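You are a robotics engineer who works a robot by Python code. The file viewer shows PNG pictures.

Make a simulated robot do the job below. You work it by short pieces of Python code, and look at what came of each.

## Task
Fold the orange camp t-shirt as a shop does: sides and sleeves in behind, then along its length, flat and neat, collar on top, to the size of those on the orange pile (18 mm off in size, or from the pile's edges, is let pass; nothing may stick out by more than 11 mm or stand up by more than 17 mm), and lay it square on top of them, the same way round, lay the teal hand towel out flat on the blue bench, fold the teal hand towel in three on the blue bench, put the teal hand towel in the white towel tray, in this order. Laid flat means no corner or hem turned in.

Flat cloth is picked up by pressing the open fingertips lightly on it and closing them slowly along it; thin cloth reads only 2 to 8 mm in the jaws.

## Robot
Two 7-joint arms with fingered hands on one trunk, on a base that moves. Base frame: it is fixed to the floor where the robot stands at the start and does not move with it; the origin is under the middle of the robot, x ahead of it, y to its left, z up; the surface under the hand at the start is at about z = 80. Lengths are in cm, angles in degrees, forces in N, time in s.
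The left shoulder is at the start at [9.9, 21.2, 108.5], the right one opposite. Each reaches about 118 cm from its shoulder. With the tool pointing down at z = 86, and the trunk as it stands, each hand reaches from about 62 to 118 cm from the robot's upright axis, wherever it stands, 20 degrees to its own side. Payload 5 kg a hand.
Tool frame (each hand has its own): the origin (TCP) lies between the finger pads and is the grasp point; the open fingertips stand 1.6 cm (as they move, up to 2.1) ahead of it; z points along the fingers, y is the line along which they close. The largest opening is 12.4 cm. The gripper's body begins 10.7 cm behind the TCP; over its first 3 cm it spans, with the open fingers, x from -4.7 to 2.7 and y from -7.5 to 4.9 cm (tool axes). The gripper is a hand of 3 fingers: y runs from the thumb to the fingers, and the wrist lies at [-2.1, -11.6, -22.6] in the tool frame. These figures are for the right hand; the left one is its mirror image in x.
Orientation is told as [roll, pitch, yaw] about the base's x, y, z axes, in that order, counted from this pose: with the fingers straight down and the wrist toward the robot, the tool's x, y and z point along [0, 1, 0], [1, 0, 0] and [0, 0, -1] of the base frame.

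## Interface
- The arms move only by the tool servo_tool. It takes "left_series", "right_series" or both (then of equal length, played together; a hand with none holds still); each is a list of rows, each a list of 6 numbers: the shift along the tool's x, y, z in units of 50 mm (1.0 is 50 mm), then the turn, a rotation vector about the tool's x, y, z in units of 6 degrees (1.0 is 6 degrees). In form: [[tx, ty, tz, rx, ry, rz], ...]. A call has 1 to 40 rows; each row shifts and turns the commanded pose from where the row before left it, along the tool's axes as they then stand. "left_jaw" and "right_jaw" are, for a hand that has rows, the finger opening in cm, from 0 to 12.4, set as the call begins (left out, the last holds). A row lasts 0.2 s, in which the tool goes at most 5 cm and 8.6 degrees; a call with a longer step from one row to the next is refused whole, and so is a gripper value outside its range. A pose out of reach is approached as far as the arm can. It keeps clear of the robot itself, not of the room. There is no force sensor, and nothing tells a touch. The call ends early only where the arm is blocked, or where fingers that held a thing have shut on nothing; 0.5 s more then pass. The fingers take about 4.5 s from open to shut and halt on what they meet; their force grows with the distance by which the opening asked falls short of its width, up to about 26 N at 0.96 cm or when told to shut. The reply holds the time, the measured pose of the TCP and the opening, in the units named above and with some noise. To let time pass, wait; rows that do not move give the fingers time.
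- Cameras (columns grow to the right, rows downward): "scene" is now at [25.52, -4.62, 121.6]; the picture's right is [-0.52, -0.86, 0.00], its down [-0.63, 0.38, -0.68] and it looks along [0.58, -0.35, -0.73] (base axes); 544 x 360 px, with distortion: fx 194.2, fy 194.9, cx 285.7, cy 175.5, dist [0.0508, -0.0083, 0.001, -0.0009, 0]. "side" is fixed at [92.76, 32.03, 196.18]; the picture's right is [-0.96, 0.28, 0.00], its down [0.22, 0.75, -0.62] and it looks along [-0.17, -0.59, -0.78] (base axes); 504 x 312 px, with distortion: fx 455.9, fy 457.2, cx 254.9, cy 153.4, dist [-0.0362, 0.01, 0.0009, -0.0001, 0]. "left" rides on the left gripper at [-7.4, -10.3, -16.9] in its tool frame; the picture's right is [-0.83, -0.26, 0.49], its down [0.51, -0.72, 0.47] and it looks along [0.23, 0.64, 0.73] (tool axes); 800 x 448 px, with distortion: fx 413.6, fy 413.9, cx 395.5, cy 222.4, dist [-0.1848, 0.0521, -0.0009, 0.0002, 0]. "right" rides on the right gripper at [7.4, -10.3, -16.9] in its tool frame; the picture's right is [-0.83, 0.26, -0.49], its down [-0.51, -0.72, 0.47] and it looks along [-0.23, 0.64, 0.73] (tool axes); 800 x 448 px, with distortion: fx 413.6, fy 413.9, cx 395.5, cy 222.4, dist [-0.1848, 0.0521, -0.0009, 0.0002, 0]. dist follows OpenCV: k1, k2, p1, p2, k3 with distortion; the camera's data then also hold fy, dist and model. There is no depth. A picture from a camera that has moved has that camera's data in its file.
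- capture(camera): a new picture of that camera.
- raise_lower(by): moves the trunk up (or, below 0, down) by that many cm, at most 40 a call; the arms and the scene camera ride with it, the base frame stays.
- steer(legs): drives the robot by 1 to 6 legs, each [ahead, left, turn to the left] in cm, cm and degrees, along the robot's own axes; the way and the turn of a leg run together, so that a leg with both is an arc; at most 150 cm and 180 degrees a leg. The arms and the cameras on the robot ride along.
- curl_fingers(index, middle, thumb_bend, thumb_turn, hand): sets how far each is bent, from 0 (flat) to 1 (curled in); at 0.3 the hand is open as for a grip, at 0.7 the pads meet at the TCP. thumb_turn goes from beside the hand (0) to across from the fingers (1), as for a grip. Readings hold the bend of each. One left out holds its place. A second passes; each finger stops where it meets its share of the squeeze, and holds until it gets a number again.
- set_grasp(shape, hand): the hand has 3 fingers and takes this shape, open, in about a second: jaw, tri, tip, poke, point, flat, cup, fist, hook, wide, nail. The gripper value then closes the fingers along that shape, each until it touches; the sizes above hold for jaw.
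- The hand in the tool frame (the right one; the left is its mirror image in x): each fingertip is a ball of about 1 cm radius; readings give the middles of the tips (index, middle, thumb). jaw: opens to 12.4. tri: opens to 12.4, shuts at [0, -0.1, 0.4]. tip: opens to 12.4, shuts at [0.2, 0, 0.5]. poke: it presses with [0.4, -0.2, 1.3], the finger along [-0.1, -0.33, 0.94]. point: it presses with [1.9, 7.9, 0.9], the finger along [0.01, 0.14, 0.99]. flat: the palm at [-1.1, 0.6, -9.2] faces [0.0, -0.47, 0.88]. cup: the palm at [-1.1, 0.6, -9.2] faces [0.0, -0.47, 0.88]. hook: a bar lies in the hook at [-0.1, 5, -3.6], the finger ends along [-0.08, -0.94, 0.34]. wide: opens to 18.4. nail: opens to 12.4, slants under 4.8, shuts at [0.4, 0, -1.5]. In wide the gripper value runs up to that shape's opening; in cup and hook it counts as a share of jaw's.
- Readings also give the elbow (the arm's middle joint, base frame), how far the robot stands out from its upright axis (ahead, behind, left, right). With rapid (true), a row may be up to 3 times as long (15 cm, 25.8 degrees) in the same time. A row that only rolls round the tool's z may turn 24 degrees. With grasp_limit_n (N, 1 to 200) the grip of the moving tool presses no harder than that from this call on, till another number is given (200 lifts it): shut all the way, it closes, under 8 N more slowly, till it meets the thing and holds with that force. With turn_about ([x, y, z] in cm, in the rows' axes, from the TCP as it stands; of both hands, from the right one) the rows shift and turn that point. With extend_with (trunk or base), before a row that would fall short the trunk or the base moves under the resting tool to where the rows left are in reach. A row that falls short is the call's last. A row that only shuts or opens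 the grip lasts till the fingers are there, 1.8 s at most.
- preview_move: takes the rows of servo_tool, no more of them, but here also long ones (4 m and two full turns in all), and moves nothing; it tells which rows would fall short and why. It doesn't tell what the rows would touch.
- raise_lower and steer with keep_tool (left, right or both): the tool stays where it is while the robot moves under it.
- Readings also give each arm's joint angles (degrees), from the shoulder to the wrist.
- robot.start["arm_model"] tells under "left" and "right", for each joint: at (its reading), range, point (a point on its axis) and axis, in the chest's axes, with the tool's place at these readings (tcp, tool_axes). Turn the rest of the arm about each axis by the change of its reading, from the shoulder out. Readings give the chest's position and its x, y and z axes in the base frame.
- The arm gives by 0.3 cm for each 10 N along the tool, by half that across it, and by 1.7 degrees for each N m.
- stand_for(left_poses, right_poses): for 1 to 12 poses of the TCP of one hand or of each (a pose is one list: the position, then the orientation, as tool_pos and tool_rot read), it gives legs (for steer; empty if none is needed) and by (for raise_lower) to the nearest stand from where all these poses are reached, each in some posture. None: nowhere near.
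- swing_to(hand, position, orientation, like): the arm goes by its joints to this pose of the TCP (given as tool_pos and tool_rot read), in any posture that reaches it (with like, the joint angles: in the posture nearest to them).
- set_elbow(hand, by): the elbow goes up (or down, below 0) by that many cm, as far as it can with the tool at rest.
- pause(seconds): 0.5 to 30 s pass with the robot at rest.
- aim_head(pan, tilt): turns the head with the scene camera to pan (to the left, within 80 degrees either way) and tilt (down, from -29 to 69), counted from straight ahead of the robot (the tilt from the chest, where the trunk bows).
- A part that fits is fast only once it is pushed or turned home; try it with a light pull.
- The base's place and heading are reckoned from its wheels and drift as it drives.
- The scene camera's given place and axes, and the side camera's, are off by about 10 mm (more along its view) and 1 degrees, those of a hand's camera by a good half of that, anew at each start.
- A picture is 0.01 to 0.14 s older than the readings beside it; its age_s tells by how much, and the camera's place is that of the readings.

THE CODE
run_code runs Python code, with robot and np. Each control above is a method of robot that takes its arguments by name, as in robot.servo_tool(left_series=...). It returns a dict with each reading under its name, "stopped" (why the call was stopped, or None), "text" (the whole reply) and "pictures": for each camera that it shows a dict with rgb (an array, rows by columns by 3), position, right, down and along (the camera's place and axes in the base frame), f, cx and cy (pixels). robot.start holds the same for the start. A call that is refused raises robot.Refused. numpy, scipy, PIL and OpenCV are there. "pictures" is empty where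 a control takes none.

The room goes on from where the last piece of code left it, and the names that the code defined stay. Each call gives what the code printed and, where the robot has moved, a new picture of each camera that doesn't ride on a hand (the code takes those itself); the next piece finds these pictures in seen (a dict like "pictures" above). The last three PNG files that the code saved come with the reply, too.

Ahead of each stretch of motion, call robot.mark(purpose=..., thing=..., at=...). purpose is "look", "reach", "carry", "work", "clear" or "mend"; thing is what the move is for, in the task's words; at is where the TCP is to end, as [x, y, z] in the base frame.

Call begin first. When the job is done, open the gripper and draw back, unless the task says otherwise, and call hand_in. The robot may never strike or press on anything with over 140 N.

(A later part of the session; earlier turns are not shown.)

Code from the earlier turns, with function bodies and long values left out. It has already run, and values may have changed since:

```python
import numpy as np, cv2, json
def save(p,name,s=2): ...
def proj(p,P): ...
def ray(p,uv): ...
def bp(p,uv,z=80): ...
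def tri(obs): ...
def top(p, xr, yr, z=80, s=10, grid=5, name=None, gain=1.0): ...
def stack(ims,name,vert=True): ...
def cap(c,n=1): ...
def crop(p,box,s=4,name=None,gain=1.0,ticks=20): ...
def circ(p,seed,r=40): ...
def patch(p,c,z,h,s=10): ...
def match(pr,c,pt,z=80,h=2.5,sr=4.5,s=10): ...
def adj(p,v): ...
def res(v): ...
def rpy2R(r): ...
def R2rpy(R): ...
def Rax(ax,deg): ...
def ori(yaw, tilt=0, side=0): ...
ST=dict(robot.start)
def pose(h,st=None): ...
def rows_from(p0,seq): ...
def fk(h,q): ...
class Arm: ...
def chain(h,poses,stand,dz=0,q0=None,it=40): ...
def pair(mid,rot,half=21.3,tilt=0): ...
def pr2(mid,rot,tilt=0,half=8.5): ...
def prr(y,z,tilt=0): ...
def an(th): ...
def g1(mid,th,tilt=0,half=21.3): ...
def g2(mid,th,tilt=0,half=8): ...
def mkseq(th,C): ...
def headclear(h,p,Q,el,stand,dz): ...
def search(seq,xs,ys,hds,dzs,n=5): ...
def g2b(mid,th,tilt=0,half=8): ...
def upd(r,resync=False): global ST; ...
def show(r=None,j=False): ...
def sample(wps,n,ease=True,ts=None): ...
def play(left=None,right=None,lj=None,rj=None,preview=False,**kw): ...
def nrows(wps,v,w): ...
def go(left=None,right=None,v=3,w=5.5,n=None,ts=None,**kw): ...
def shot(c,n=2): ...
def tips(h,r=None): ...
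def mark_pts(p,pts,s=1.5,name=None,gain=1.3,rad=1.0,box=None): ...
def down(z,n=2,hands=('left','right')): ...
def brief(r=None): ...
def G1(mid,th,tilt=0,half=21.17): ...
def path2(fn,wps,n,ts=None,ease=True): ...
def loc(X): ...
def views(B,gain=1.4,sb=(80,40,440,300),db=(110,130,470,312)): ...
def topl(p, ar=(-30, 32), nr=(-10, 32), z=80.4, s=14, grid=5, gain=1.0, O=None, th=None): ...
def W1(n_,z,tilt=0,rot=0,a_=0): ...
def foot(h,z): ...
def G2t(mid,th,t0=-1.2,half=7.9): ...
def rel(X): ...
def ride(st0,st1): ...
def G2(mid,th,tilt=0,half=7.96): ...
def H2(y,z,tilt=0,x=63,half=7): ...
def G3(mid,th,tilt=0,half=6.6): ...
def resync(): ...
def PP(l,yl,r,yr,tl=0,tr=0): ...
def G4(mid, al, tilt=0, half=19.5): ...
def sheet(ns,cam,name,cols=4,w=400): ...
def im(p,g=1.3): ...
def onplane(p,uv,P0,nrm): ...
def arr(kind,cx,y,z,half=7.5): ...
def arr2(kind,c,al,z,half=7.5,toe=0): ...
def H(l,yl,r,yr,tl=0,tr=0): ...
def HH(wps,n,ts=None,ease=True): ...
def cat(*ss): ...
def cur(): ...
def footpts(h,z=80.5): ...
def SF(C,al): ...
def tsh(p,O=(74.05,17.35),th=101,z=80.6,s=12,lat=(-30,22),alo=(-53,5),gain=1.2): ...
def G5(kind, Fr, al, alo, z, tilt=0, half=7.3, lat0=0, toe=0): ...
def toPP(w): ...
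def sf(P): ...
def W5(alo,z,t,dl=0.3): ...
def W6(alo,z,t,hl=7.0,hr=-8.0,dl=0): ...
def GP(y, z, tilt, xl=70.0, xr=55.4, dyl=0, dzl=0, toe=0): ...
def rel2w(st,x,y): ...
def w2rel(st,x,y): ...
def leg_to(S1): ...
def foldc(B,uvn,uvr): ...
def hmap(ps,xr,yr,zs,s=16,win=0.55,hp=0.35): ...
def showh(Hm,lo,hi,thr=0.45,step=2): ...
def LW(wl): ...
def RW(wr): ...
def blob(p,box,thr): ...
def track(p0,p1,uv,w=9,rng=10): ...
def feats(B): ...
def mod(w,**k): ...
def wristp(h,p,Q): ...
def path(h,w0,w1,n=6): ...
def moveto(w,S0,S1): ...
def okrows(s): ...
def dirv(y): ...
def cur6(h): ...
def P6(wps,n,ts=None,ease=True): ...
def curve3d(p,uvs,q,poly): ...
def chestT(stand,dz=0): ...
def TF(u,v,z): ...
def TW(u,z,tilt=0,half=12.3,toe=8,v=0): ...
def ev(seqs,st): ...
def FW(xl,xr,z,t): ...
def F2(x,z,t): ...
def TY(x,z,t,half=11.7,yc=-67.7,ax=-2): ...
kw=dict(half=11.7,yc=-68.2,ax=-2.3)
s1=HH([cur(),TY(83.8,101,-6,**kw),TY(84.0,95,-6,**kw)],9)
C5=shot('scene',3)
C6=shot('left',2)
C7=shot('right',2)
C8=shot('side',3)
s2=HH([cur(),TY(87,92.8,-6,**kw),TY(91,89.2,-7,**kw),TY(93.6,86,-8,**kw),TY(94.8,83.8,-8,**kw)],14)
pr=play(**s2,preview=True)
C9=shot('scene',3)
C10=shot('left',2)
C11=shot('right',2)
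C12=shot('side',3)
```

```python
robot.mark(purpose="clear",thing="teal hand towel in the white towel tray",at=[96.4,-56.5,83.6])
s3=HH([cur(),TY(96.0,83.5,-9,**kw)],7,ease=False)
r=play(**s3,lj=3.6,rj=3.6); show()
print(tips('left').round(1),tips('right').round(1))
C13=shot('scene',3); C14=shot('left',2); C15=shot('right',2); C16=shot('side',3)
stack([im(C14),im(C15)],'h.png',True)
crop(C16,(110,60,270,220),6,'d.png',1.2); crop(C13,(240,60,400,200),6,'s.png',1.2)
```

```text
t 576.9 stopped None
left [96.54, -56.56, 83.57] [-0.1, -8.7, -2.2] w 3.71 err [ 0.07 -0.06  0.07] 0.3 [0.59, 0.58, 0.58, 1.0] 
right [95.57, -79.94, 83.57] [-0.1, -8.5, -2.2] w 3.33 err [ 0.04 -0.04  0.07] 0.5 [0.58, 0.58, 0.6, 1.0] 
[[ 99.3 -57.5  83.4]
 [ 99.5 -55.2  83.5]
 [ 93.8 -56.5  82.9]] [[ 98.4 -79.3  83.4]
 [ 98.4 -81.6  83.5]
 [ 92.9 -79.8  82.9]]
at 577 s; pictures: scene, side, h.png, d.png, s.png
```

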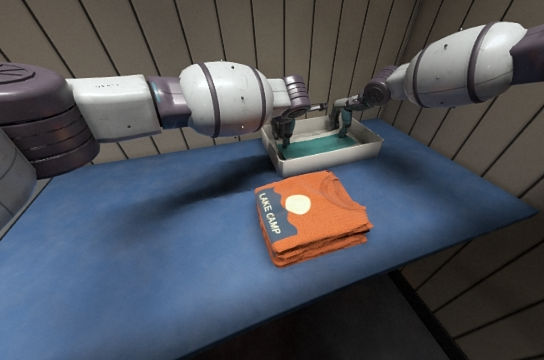

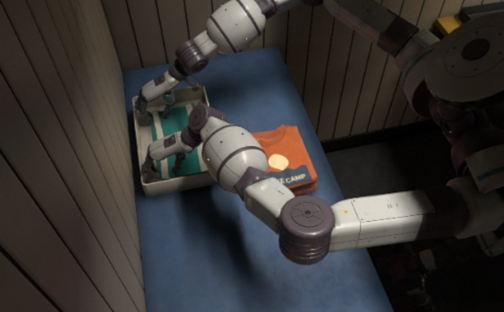

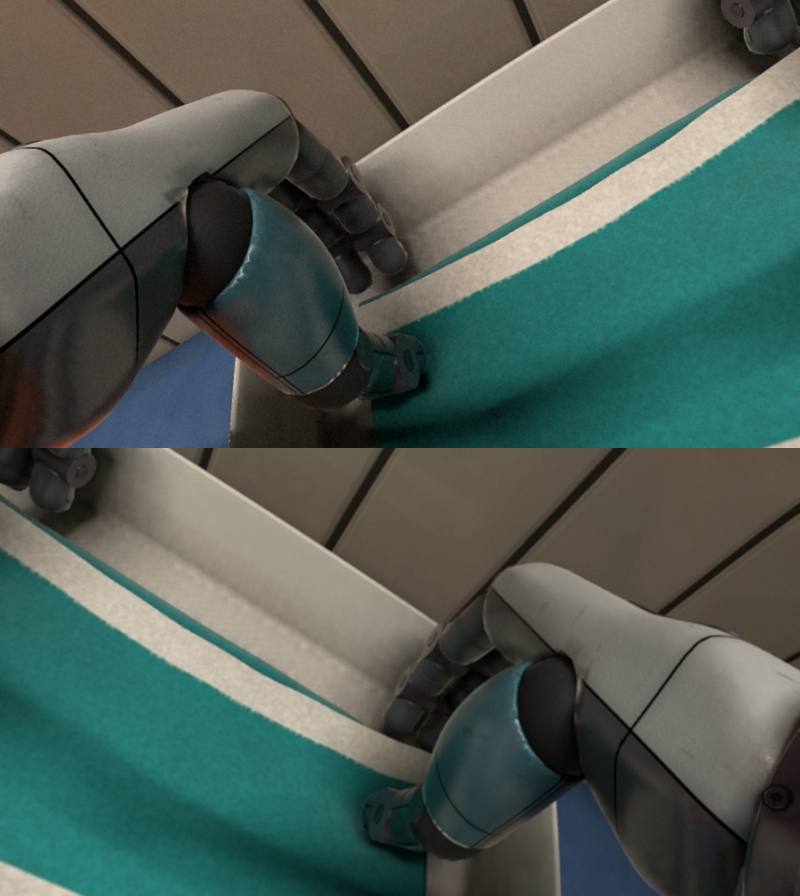

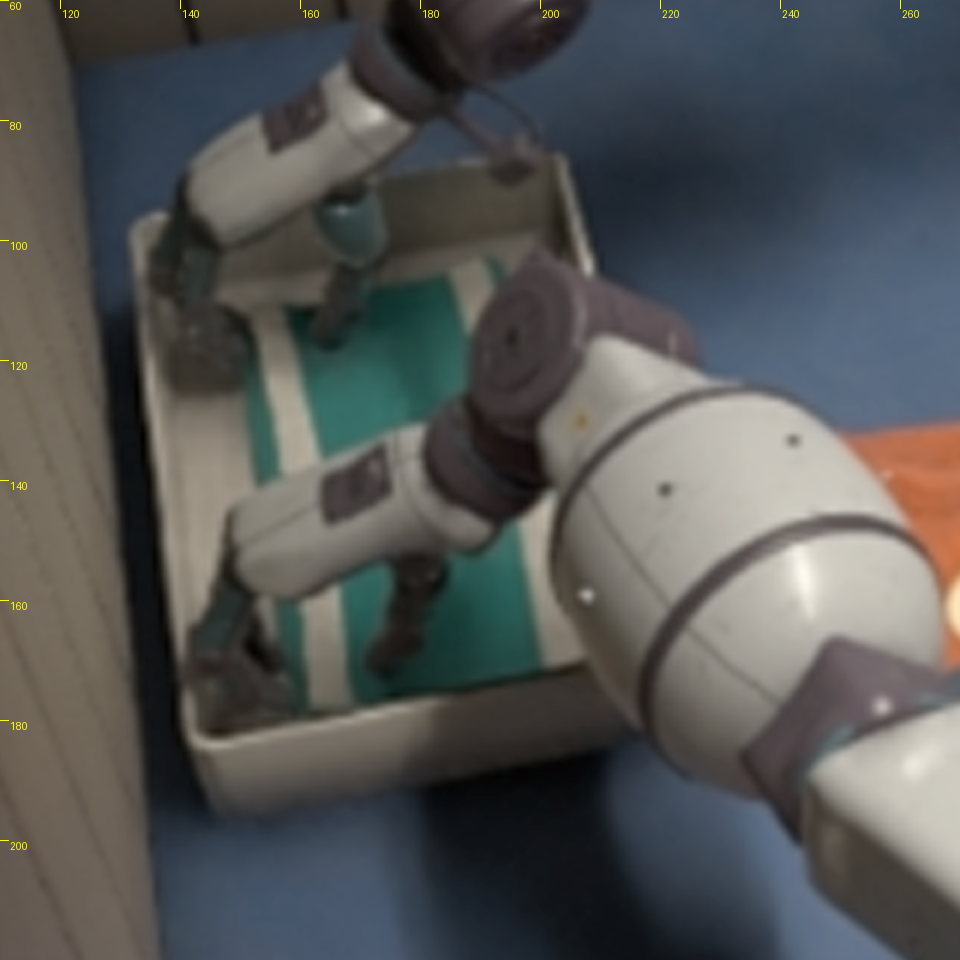

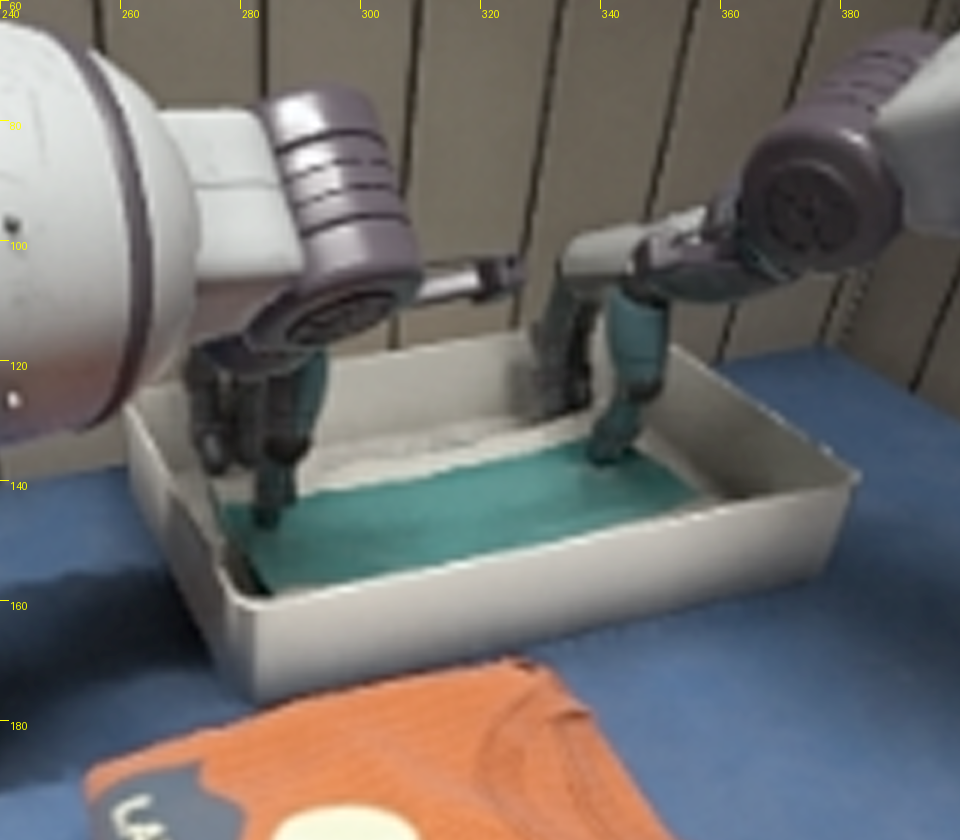

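```python
robot.mark(purpose="clear",thing="teal hand towel in the white towel tray",at=[88,-56.5,102])
s4=HH([cur(),TY(95.7,87,-9,**kw),TY(94,93,-9,**kw),TY(88,102,-9,**kw)],11)
print(okrows(s4)); pr=play(**s4,preview=True)
if pr['text'].startswith('every row'):
    r=play(**s4); show()
C17=shot('scene',4); C18=shot('left',2); C19=shot('right',2); C20=shot('side',4)
stack([im(C18),im(C19)],'h.png',True)
crop(C20,(110,60,270,220),6,'d.png',1.2); crop(C17,(240,60,400,200),6,'s.png',1.2)
```

```text
0.47589480535395273
every row is in reach
left fingertips at the last pose, as now bent (base frame): [[91.3, -57.5, 102.0], [91.5, -55.2, 102.0], [85.8, -56.4, 101.3]]
right fingertips at the last pose, as now bent (base frame): [[90.5, -79.2, 101.8], [90.5, -81.6, 101.8], [85.0, -79.8, 101.1]]
t 579.6 stopped None
left [88.6, -56.52, 101.99] [-0.1, -8.9, -2.1] w 3.67 err [ 0.13 -0.02 -0.01] 0.2 [0.59, 0.58, 0.58, 1.0] 
right [87.66, -79.98, 101.84] [0.0, -9.0, -2.4] w 3.6 err [ 0.13 -0.08 -0.16] 0.1 [0.59, 0.58, 0.58, 1.0]
at 580 s; pictures: scene, side, h.png, d.png, s.png
```

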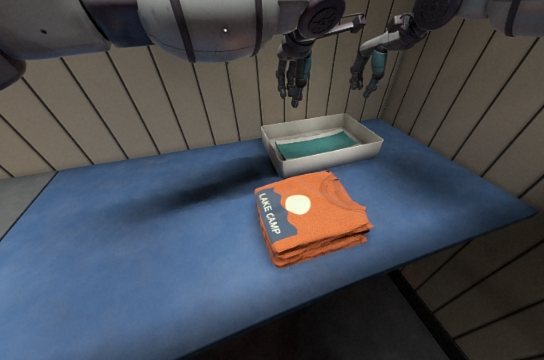

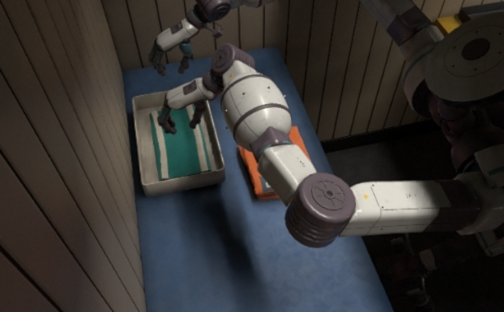

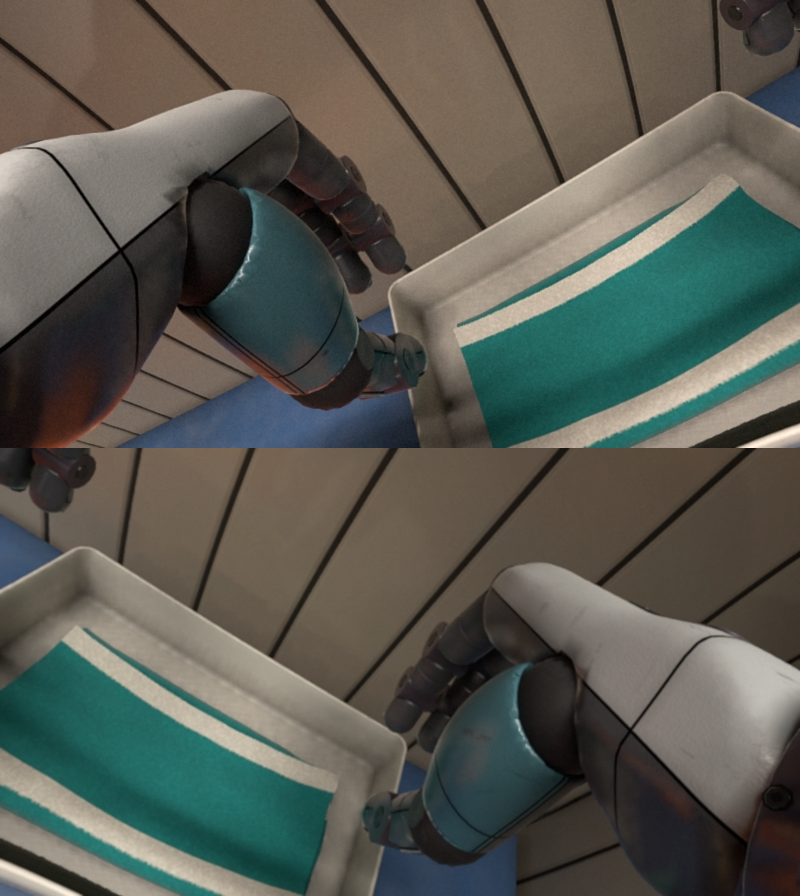

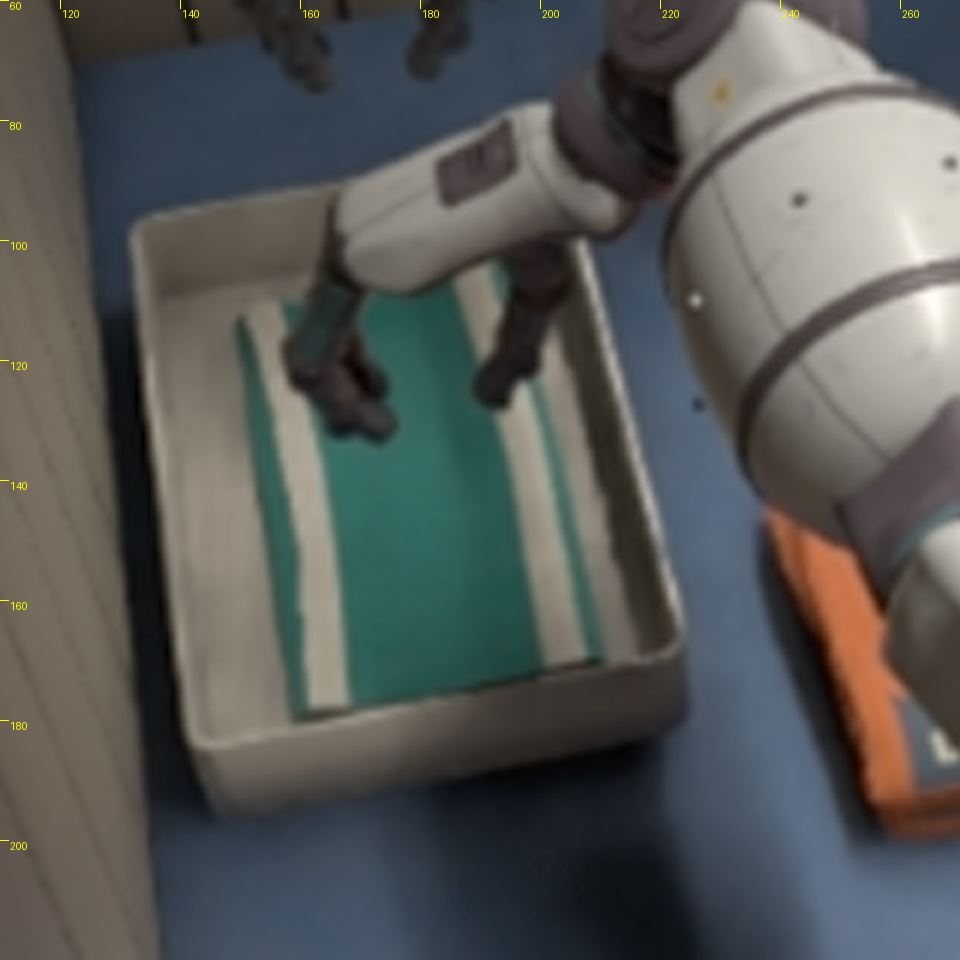

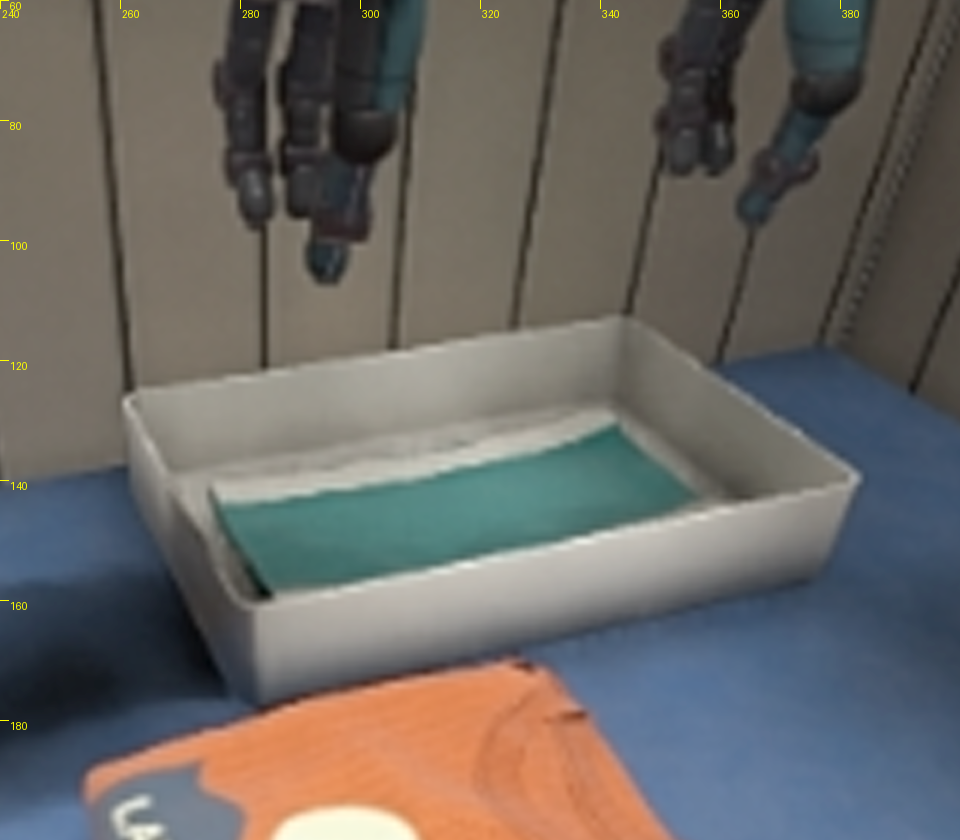

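```python
a=top(C18,(76,106),(-90,-46),z=82,s=14,gain=1.2); b=top(C19,(76,106),(-90,-46),z=82,s=14,gain=1.2); c=top(C20,(76,106),(-90,-46),z=82,s=14,gain=1.4)
stack([a,b,c],'t.png',True)
crop(C18,(430,150,800,448),3,'l.png',1.3); crop(C19,(0,150,370,448),3,'r.png',1.3)
```

```text
at 580 s; pictures: t.png, l.png, r.png
```

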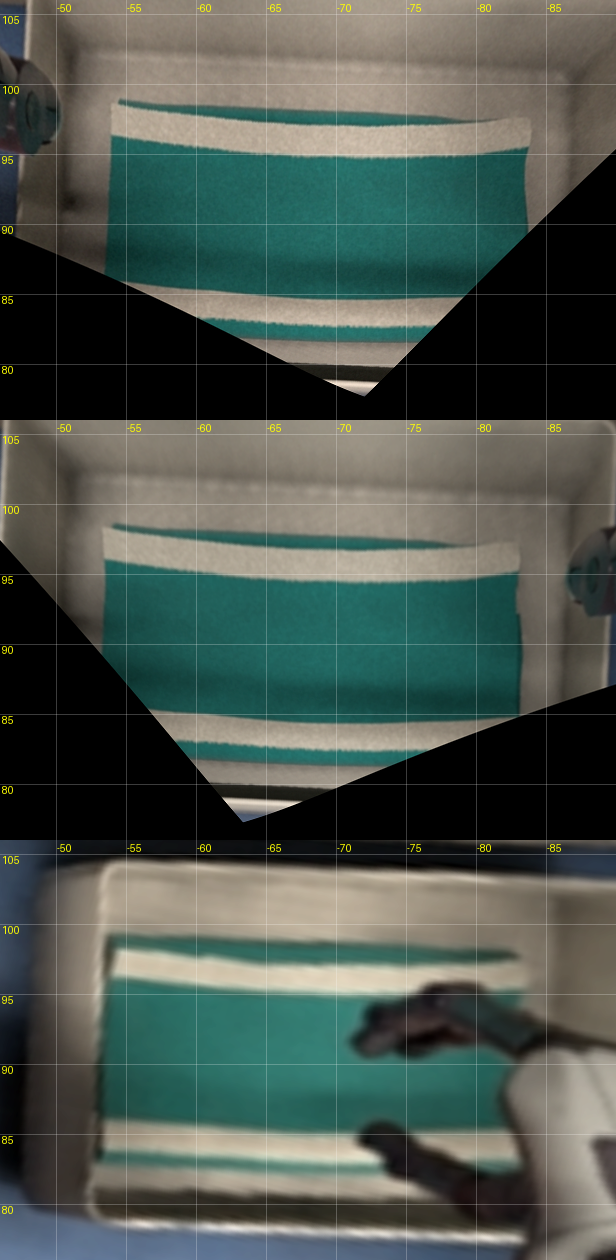

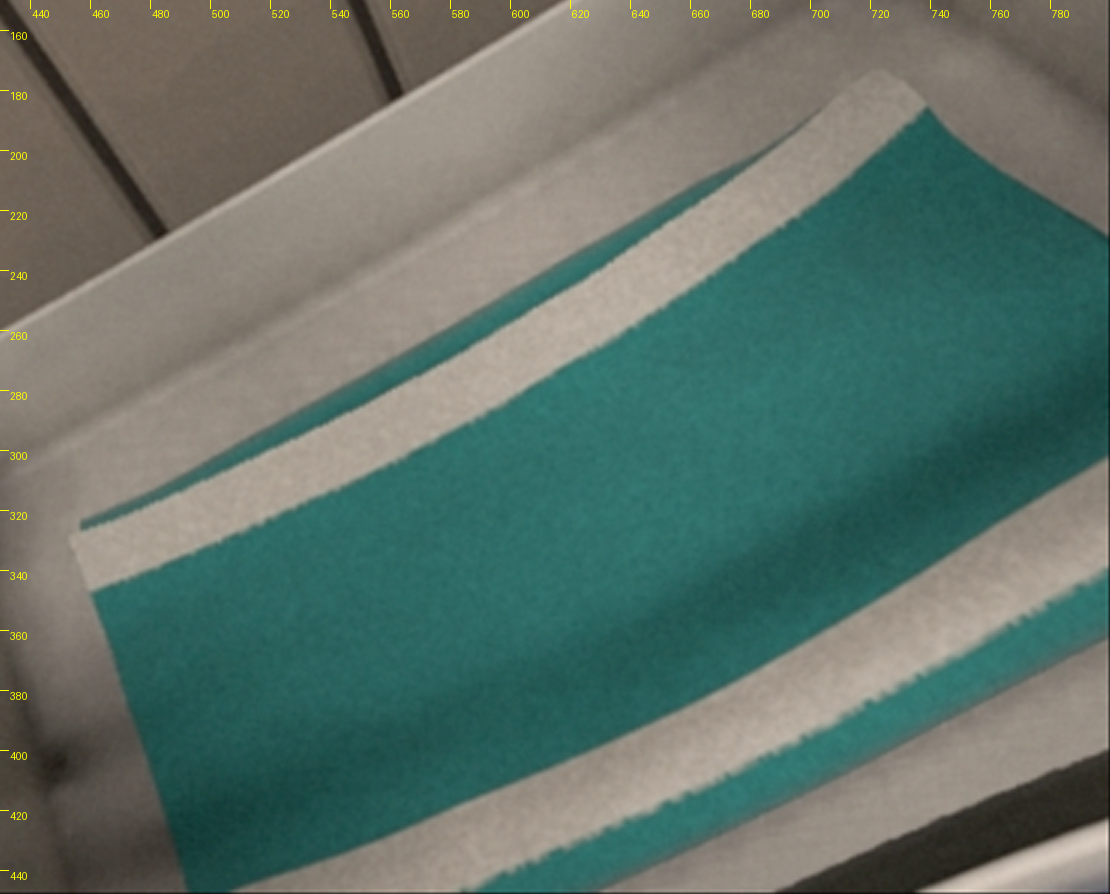

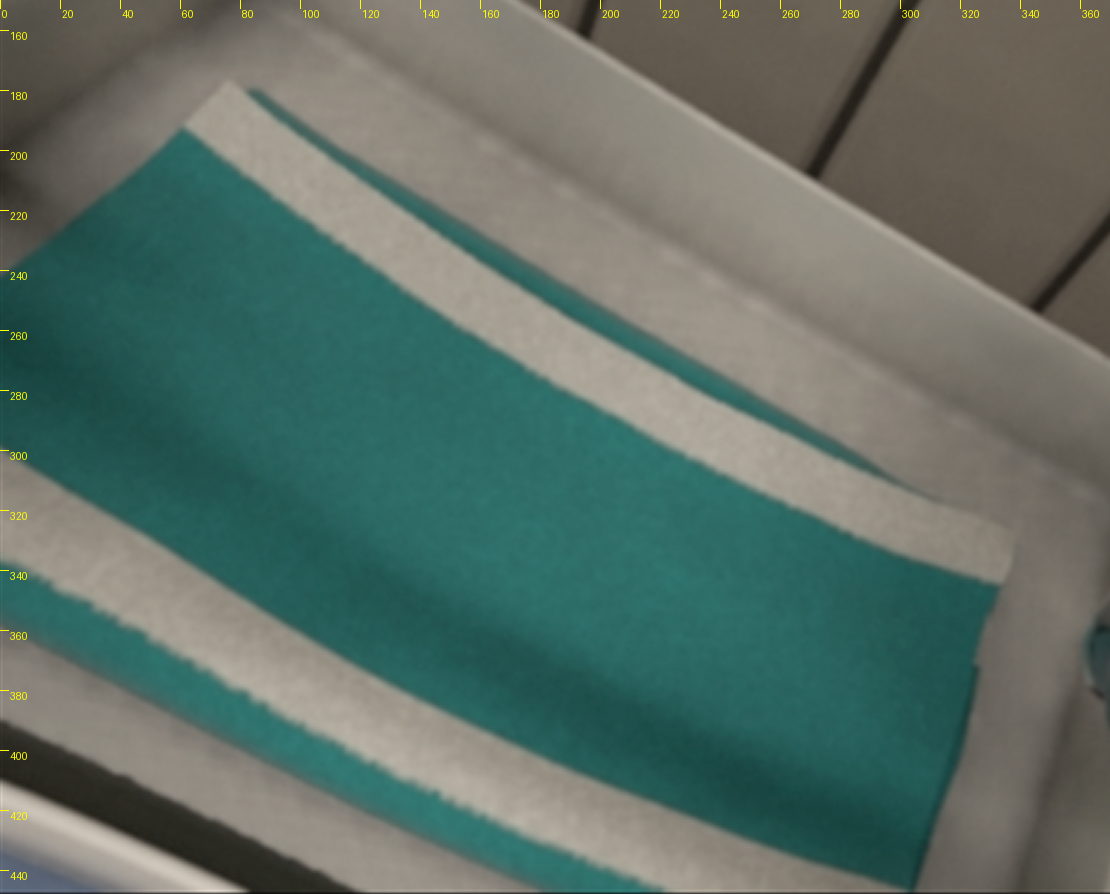

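```python
Hm=hmap([C18,C19],(80,101),(-85,-52),np.arange(80,86,0.1),s=14,win=0.8)
showh(Hm,80,85,thr=0.25).save('t.png')
Z,Q,xs,ys=Hm
for x in np.arange(82,99.1,1):
    i=np.argmin(abs(xs-x)); m=(ys<-62)&(ys>-74)
    print(x,np.median(Z[i,m]).round(2),np.median(Q[i,m]).round(2))
```

```text
82.0 80.1 0.25
83.0 80.0 0.2
84.0 80.0 0.14
85.0 80.0 0.02
86.0 85.9 0.29
87.0 84.9 0.3
88.0 80.4 0.28
89.0 81.0 0.19
90.0 81.2 0.12
91.0 81.4 0.06
92.0 80.3 0.08
93.0 80.65 0.08
94.0 80.0 0.03
95.0 85.9 0.04
96.0 85.9 0.11
97.0 85.4 0.15
98.0 84.2 0.16
99.0 82.75 0.18
at 580 s; pictures: t.png
```

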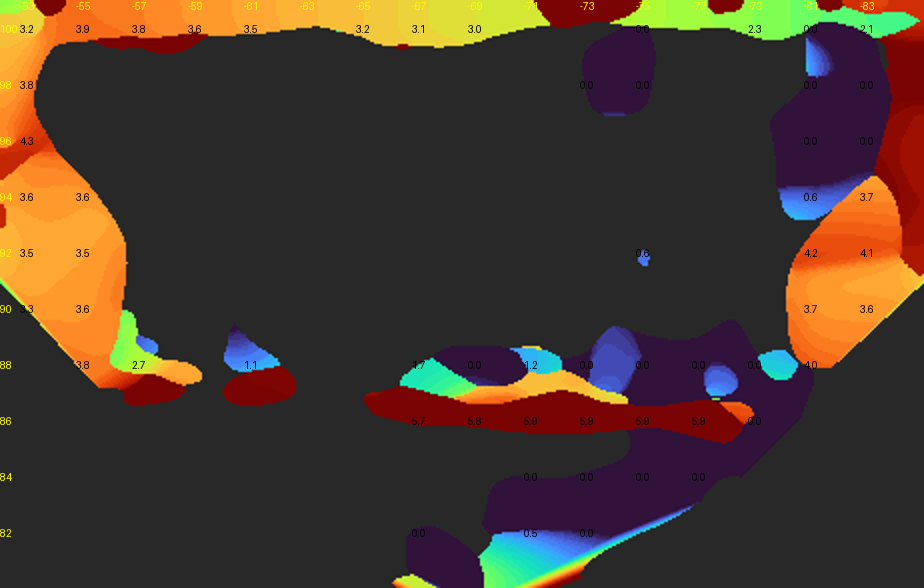

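```python
import copy
best=None
for dx in np.arange(0.1,0.6,0.05):
    q=dict(C19); q['position']=np.array(C19['position'])+[dx,0,0]
    H=hmap([C18,q],(86,94),(-78,-60),np.arange(80.5,85,0.1),s=14,win=1.0,hp=0.25)
    print(round(dx,2),H[1].mean().round(3),np.median(H[0]))
    if best is None or H[1].mean()>best[0]: best=(H[1].mean(),dx,q)
Hm=hmap([C18,best[2]],(80,101),(-85,-52),np.arange(80,86,0.1),s=14,win=0.8,hp=0.25)
showh(Hm,80,85,thr=0.25).save('t.png')
crop(C17,(262,125,312,170),18,'s.png',1.4,10)
```

```text
0.1 0.259 83.49999999999983
0.15 0.37 83.59999999999982
0.2 0.519 83.59999999999982
0.25 0.659 83.59999999999982
0.3 0.748 83.69999999999982
0.35 0.759 83.69999999999982
0.4 0.689 83.69999999999982
0.45 0.565 83.79999999999981
0.5 0.428 83.79999999999981
0.55 0.324 83.8999999999998
at 580 s; pictures: t.png, s.png
```

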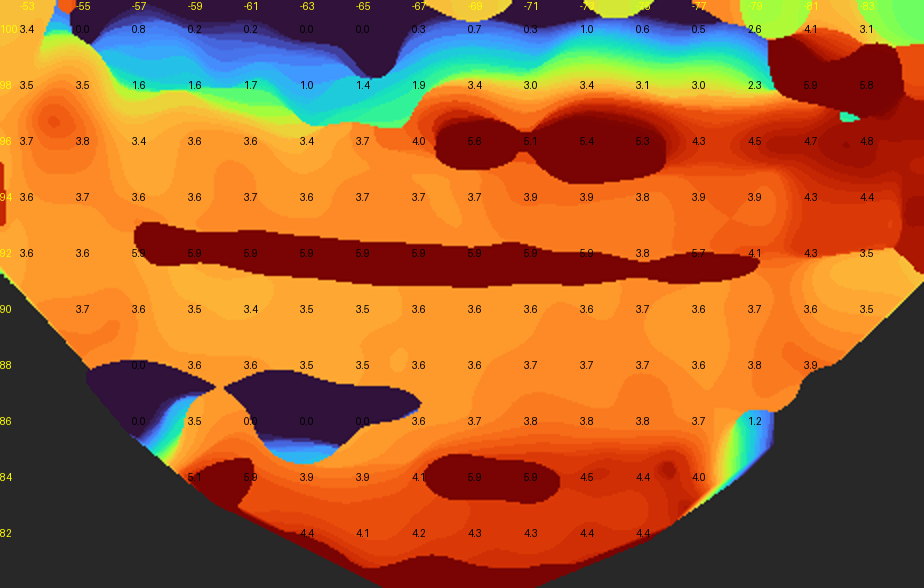

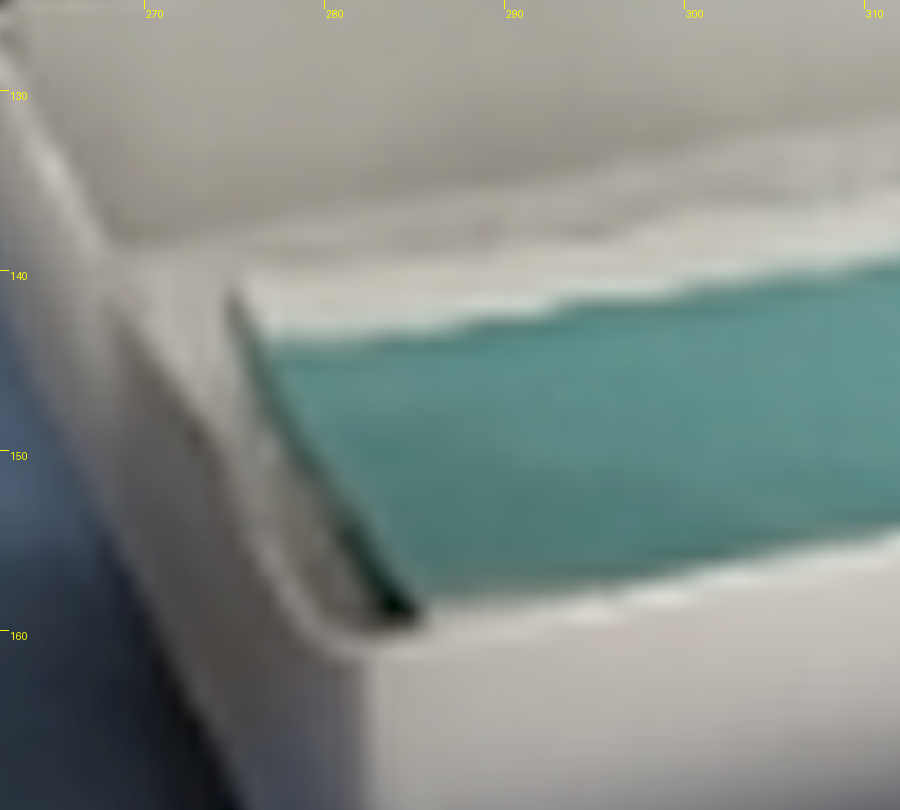

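```python
w0=cur()
w1=[70,-36,112,-8,-9, 68,-66,112,-10,-9]
s5=HH([w0,w1],14)
print(okrows(s5)); pr=play(**s5,preview=True)
print([ (k,ST[k]) for k in ST if 'elbow' in k])
if pr['text'].startswith('every row'):
    robot.mark(purpose="clear",thing="hands clear of the towel tray and the orange pile",at=[70,-36,112])
    r=play(**s5,lj=10,rj=10); show()
    print([ (k,r[k]) for k in r if 'elbow' in k])
C21=shot('scene',5); C22=shot('left',2); C23=shot('right',2); C24=shot('side',5)
stack([im(C22),im(C23)],'h.png',True)
crop(C24,(110,50,340,220),4.5,'d.png',1.2); crop(C21,(230,100,410,280),5.5,'s.png',1.1)
```

```text
0.5424890947781035
every row is in reach
left fingertips at the last pose, as now bent (base frame): [[72.7, -37.2, 112.0], [73.1, -35.0, 112.0], [67.4, -35.7, 111.3]]
right fingertips at the last pose, as now bent (base frame): [[71.0, -65.7, 111.8], [70.6, -68.1, 111.8], [65.4, -65.5, 111.1]]
[('left_elbow', [68.1, -9.9, 120.01]), ('right_elbow', [29.3, -89.59, 126.39])]
t 583.5 stopped None
left [70.1, -36.04, 112.15] [0.0, -8.8, -8.0] w 9.97 err [ 0.1  -0.04  0.15] 0.2 [0.38, 0.38, 0.38, 0.99] 
right [68.25, -65.95, 111.99] [-0.2, -9.2, -10.0] w 10.08 err [ 0.25  0.05 -0.01] 0.3 [0.38, 0.38, 0.37, 0.99] 
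[('left_elbow', [62.61, 11.29, 125.61]), ('right_elbow', [16.89, -90.79, 130.22])]
at 584 s; pictures: scene, side, h.png, d.png, s.png
```

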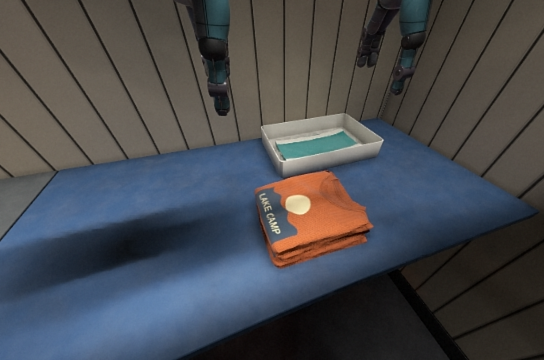

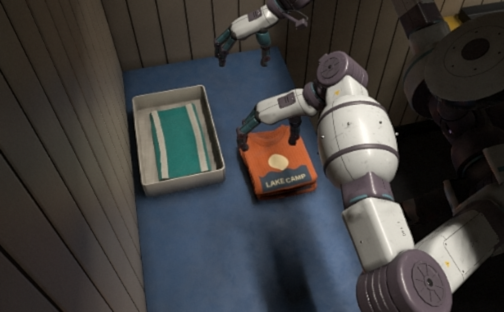

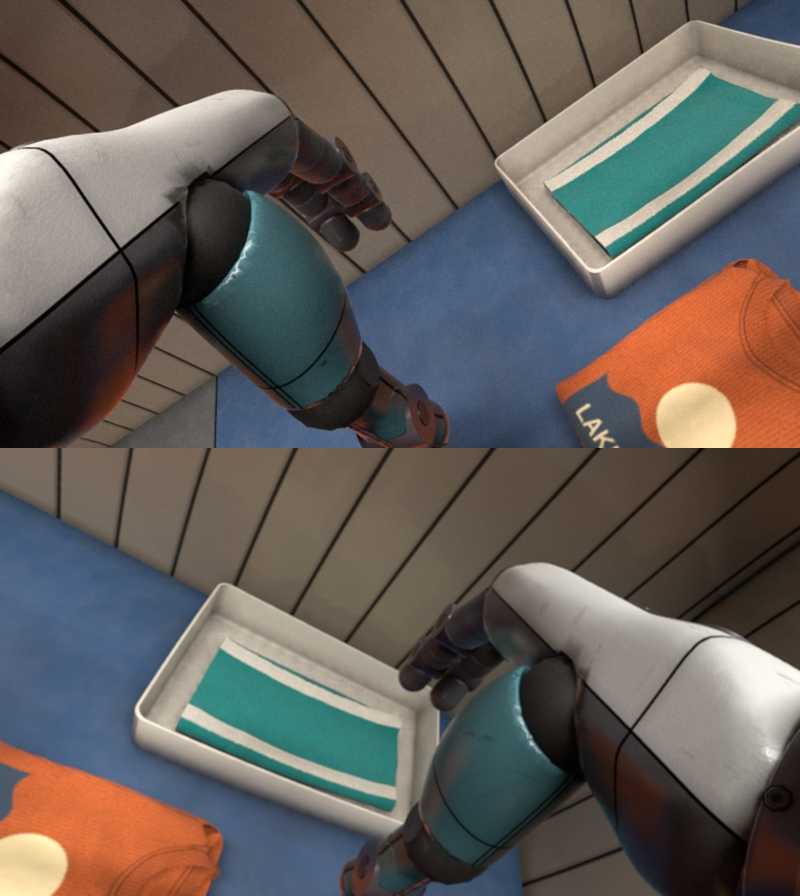

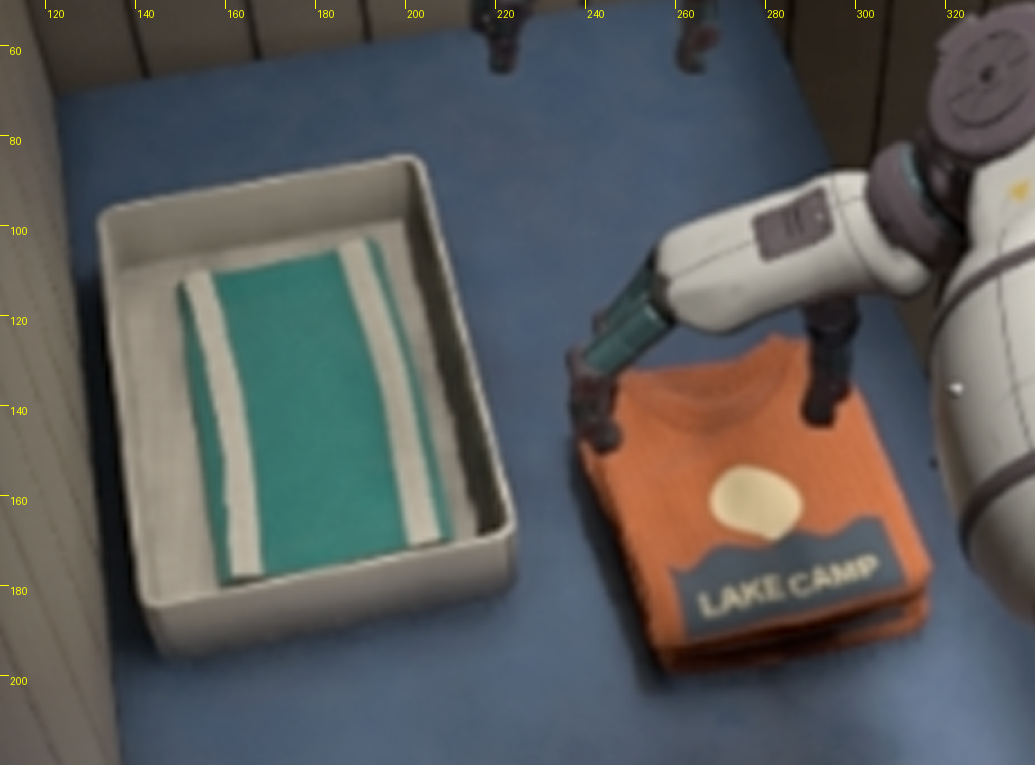

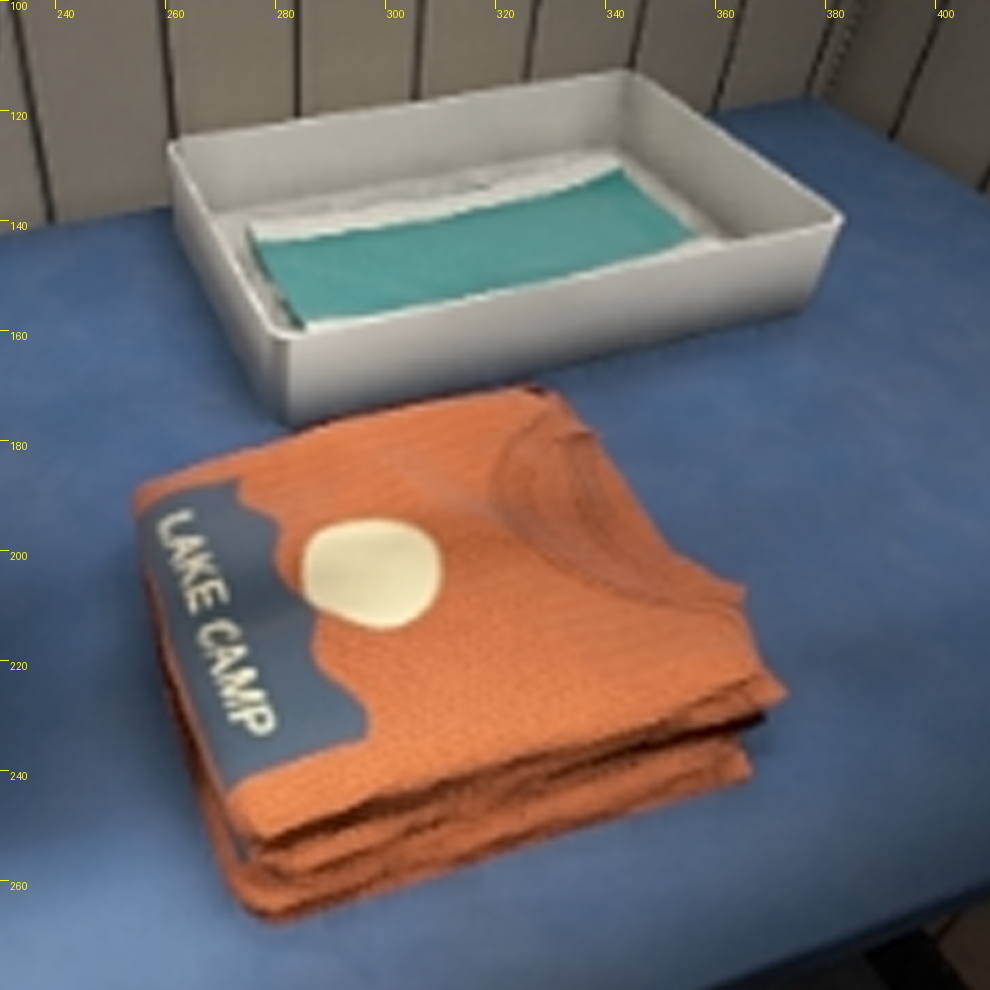

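```python
a=top(C24,(48,77),(-66,-34),z=86.3,s=18,gain=1.3); b=top(C21,(48,77),(-66,-34),z=86.3,s=18,gain=1.0)
stack([a,b],'t.png',False)
a=top(C24,(76,106),(-90,-46),z=82,s=14,gain=1.3); b=top(C23,(76,106),(-90,-46),z=82,s=14,gain=1.1)
stack([a,b],'u.png',False)
```

```text
at 584 s; pictures: t.png, u.png
```

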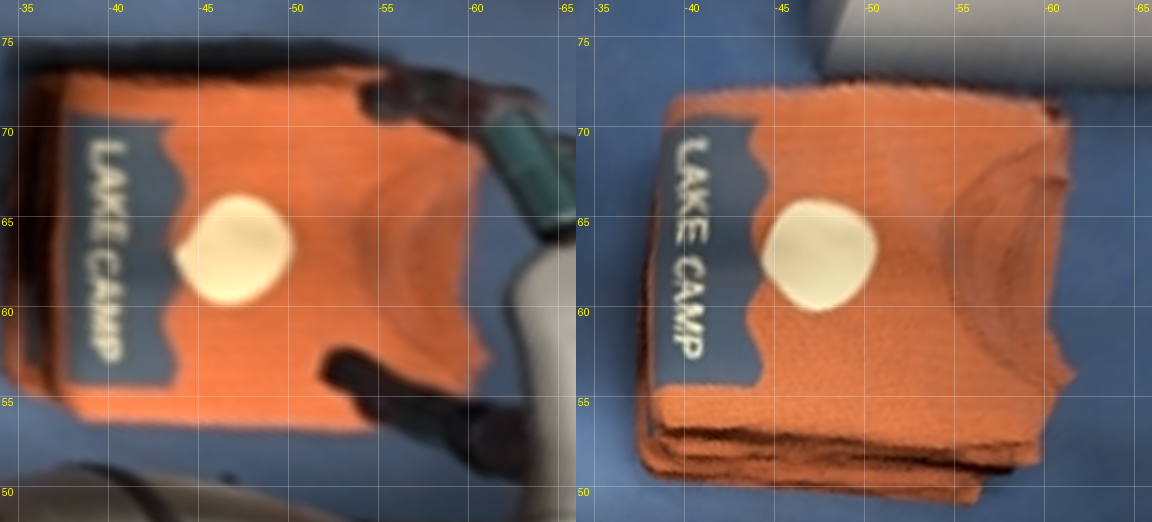

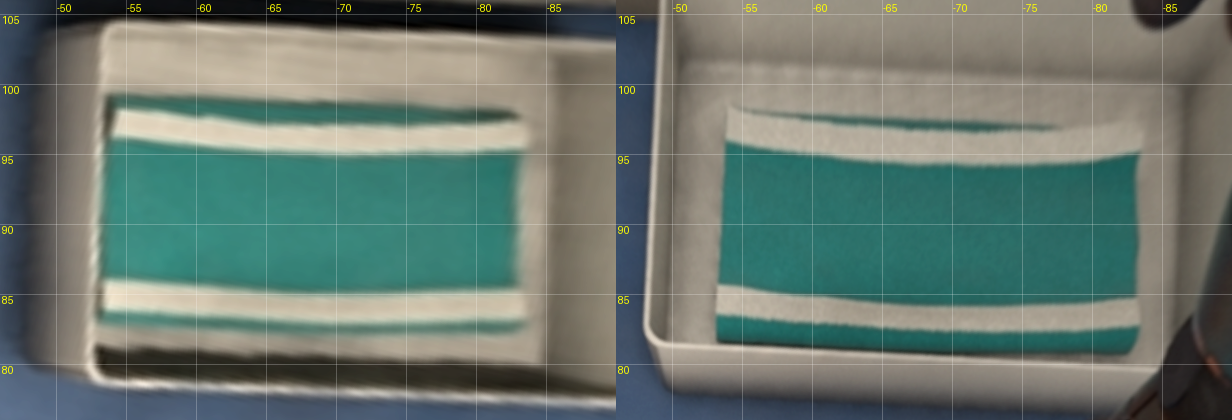

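Request:
hand_in()

```text
Handed in.
```

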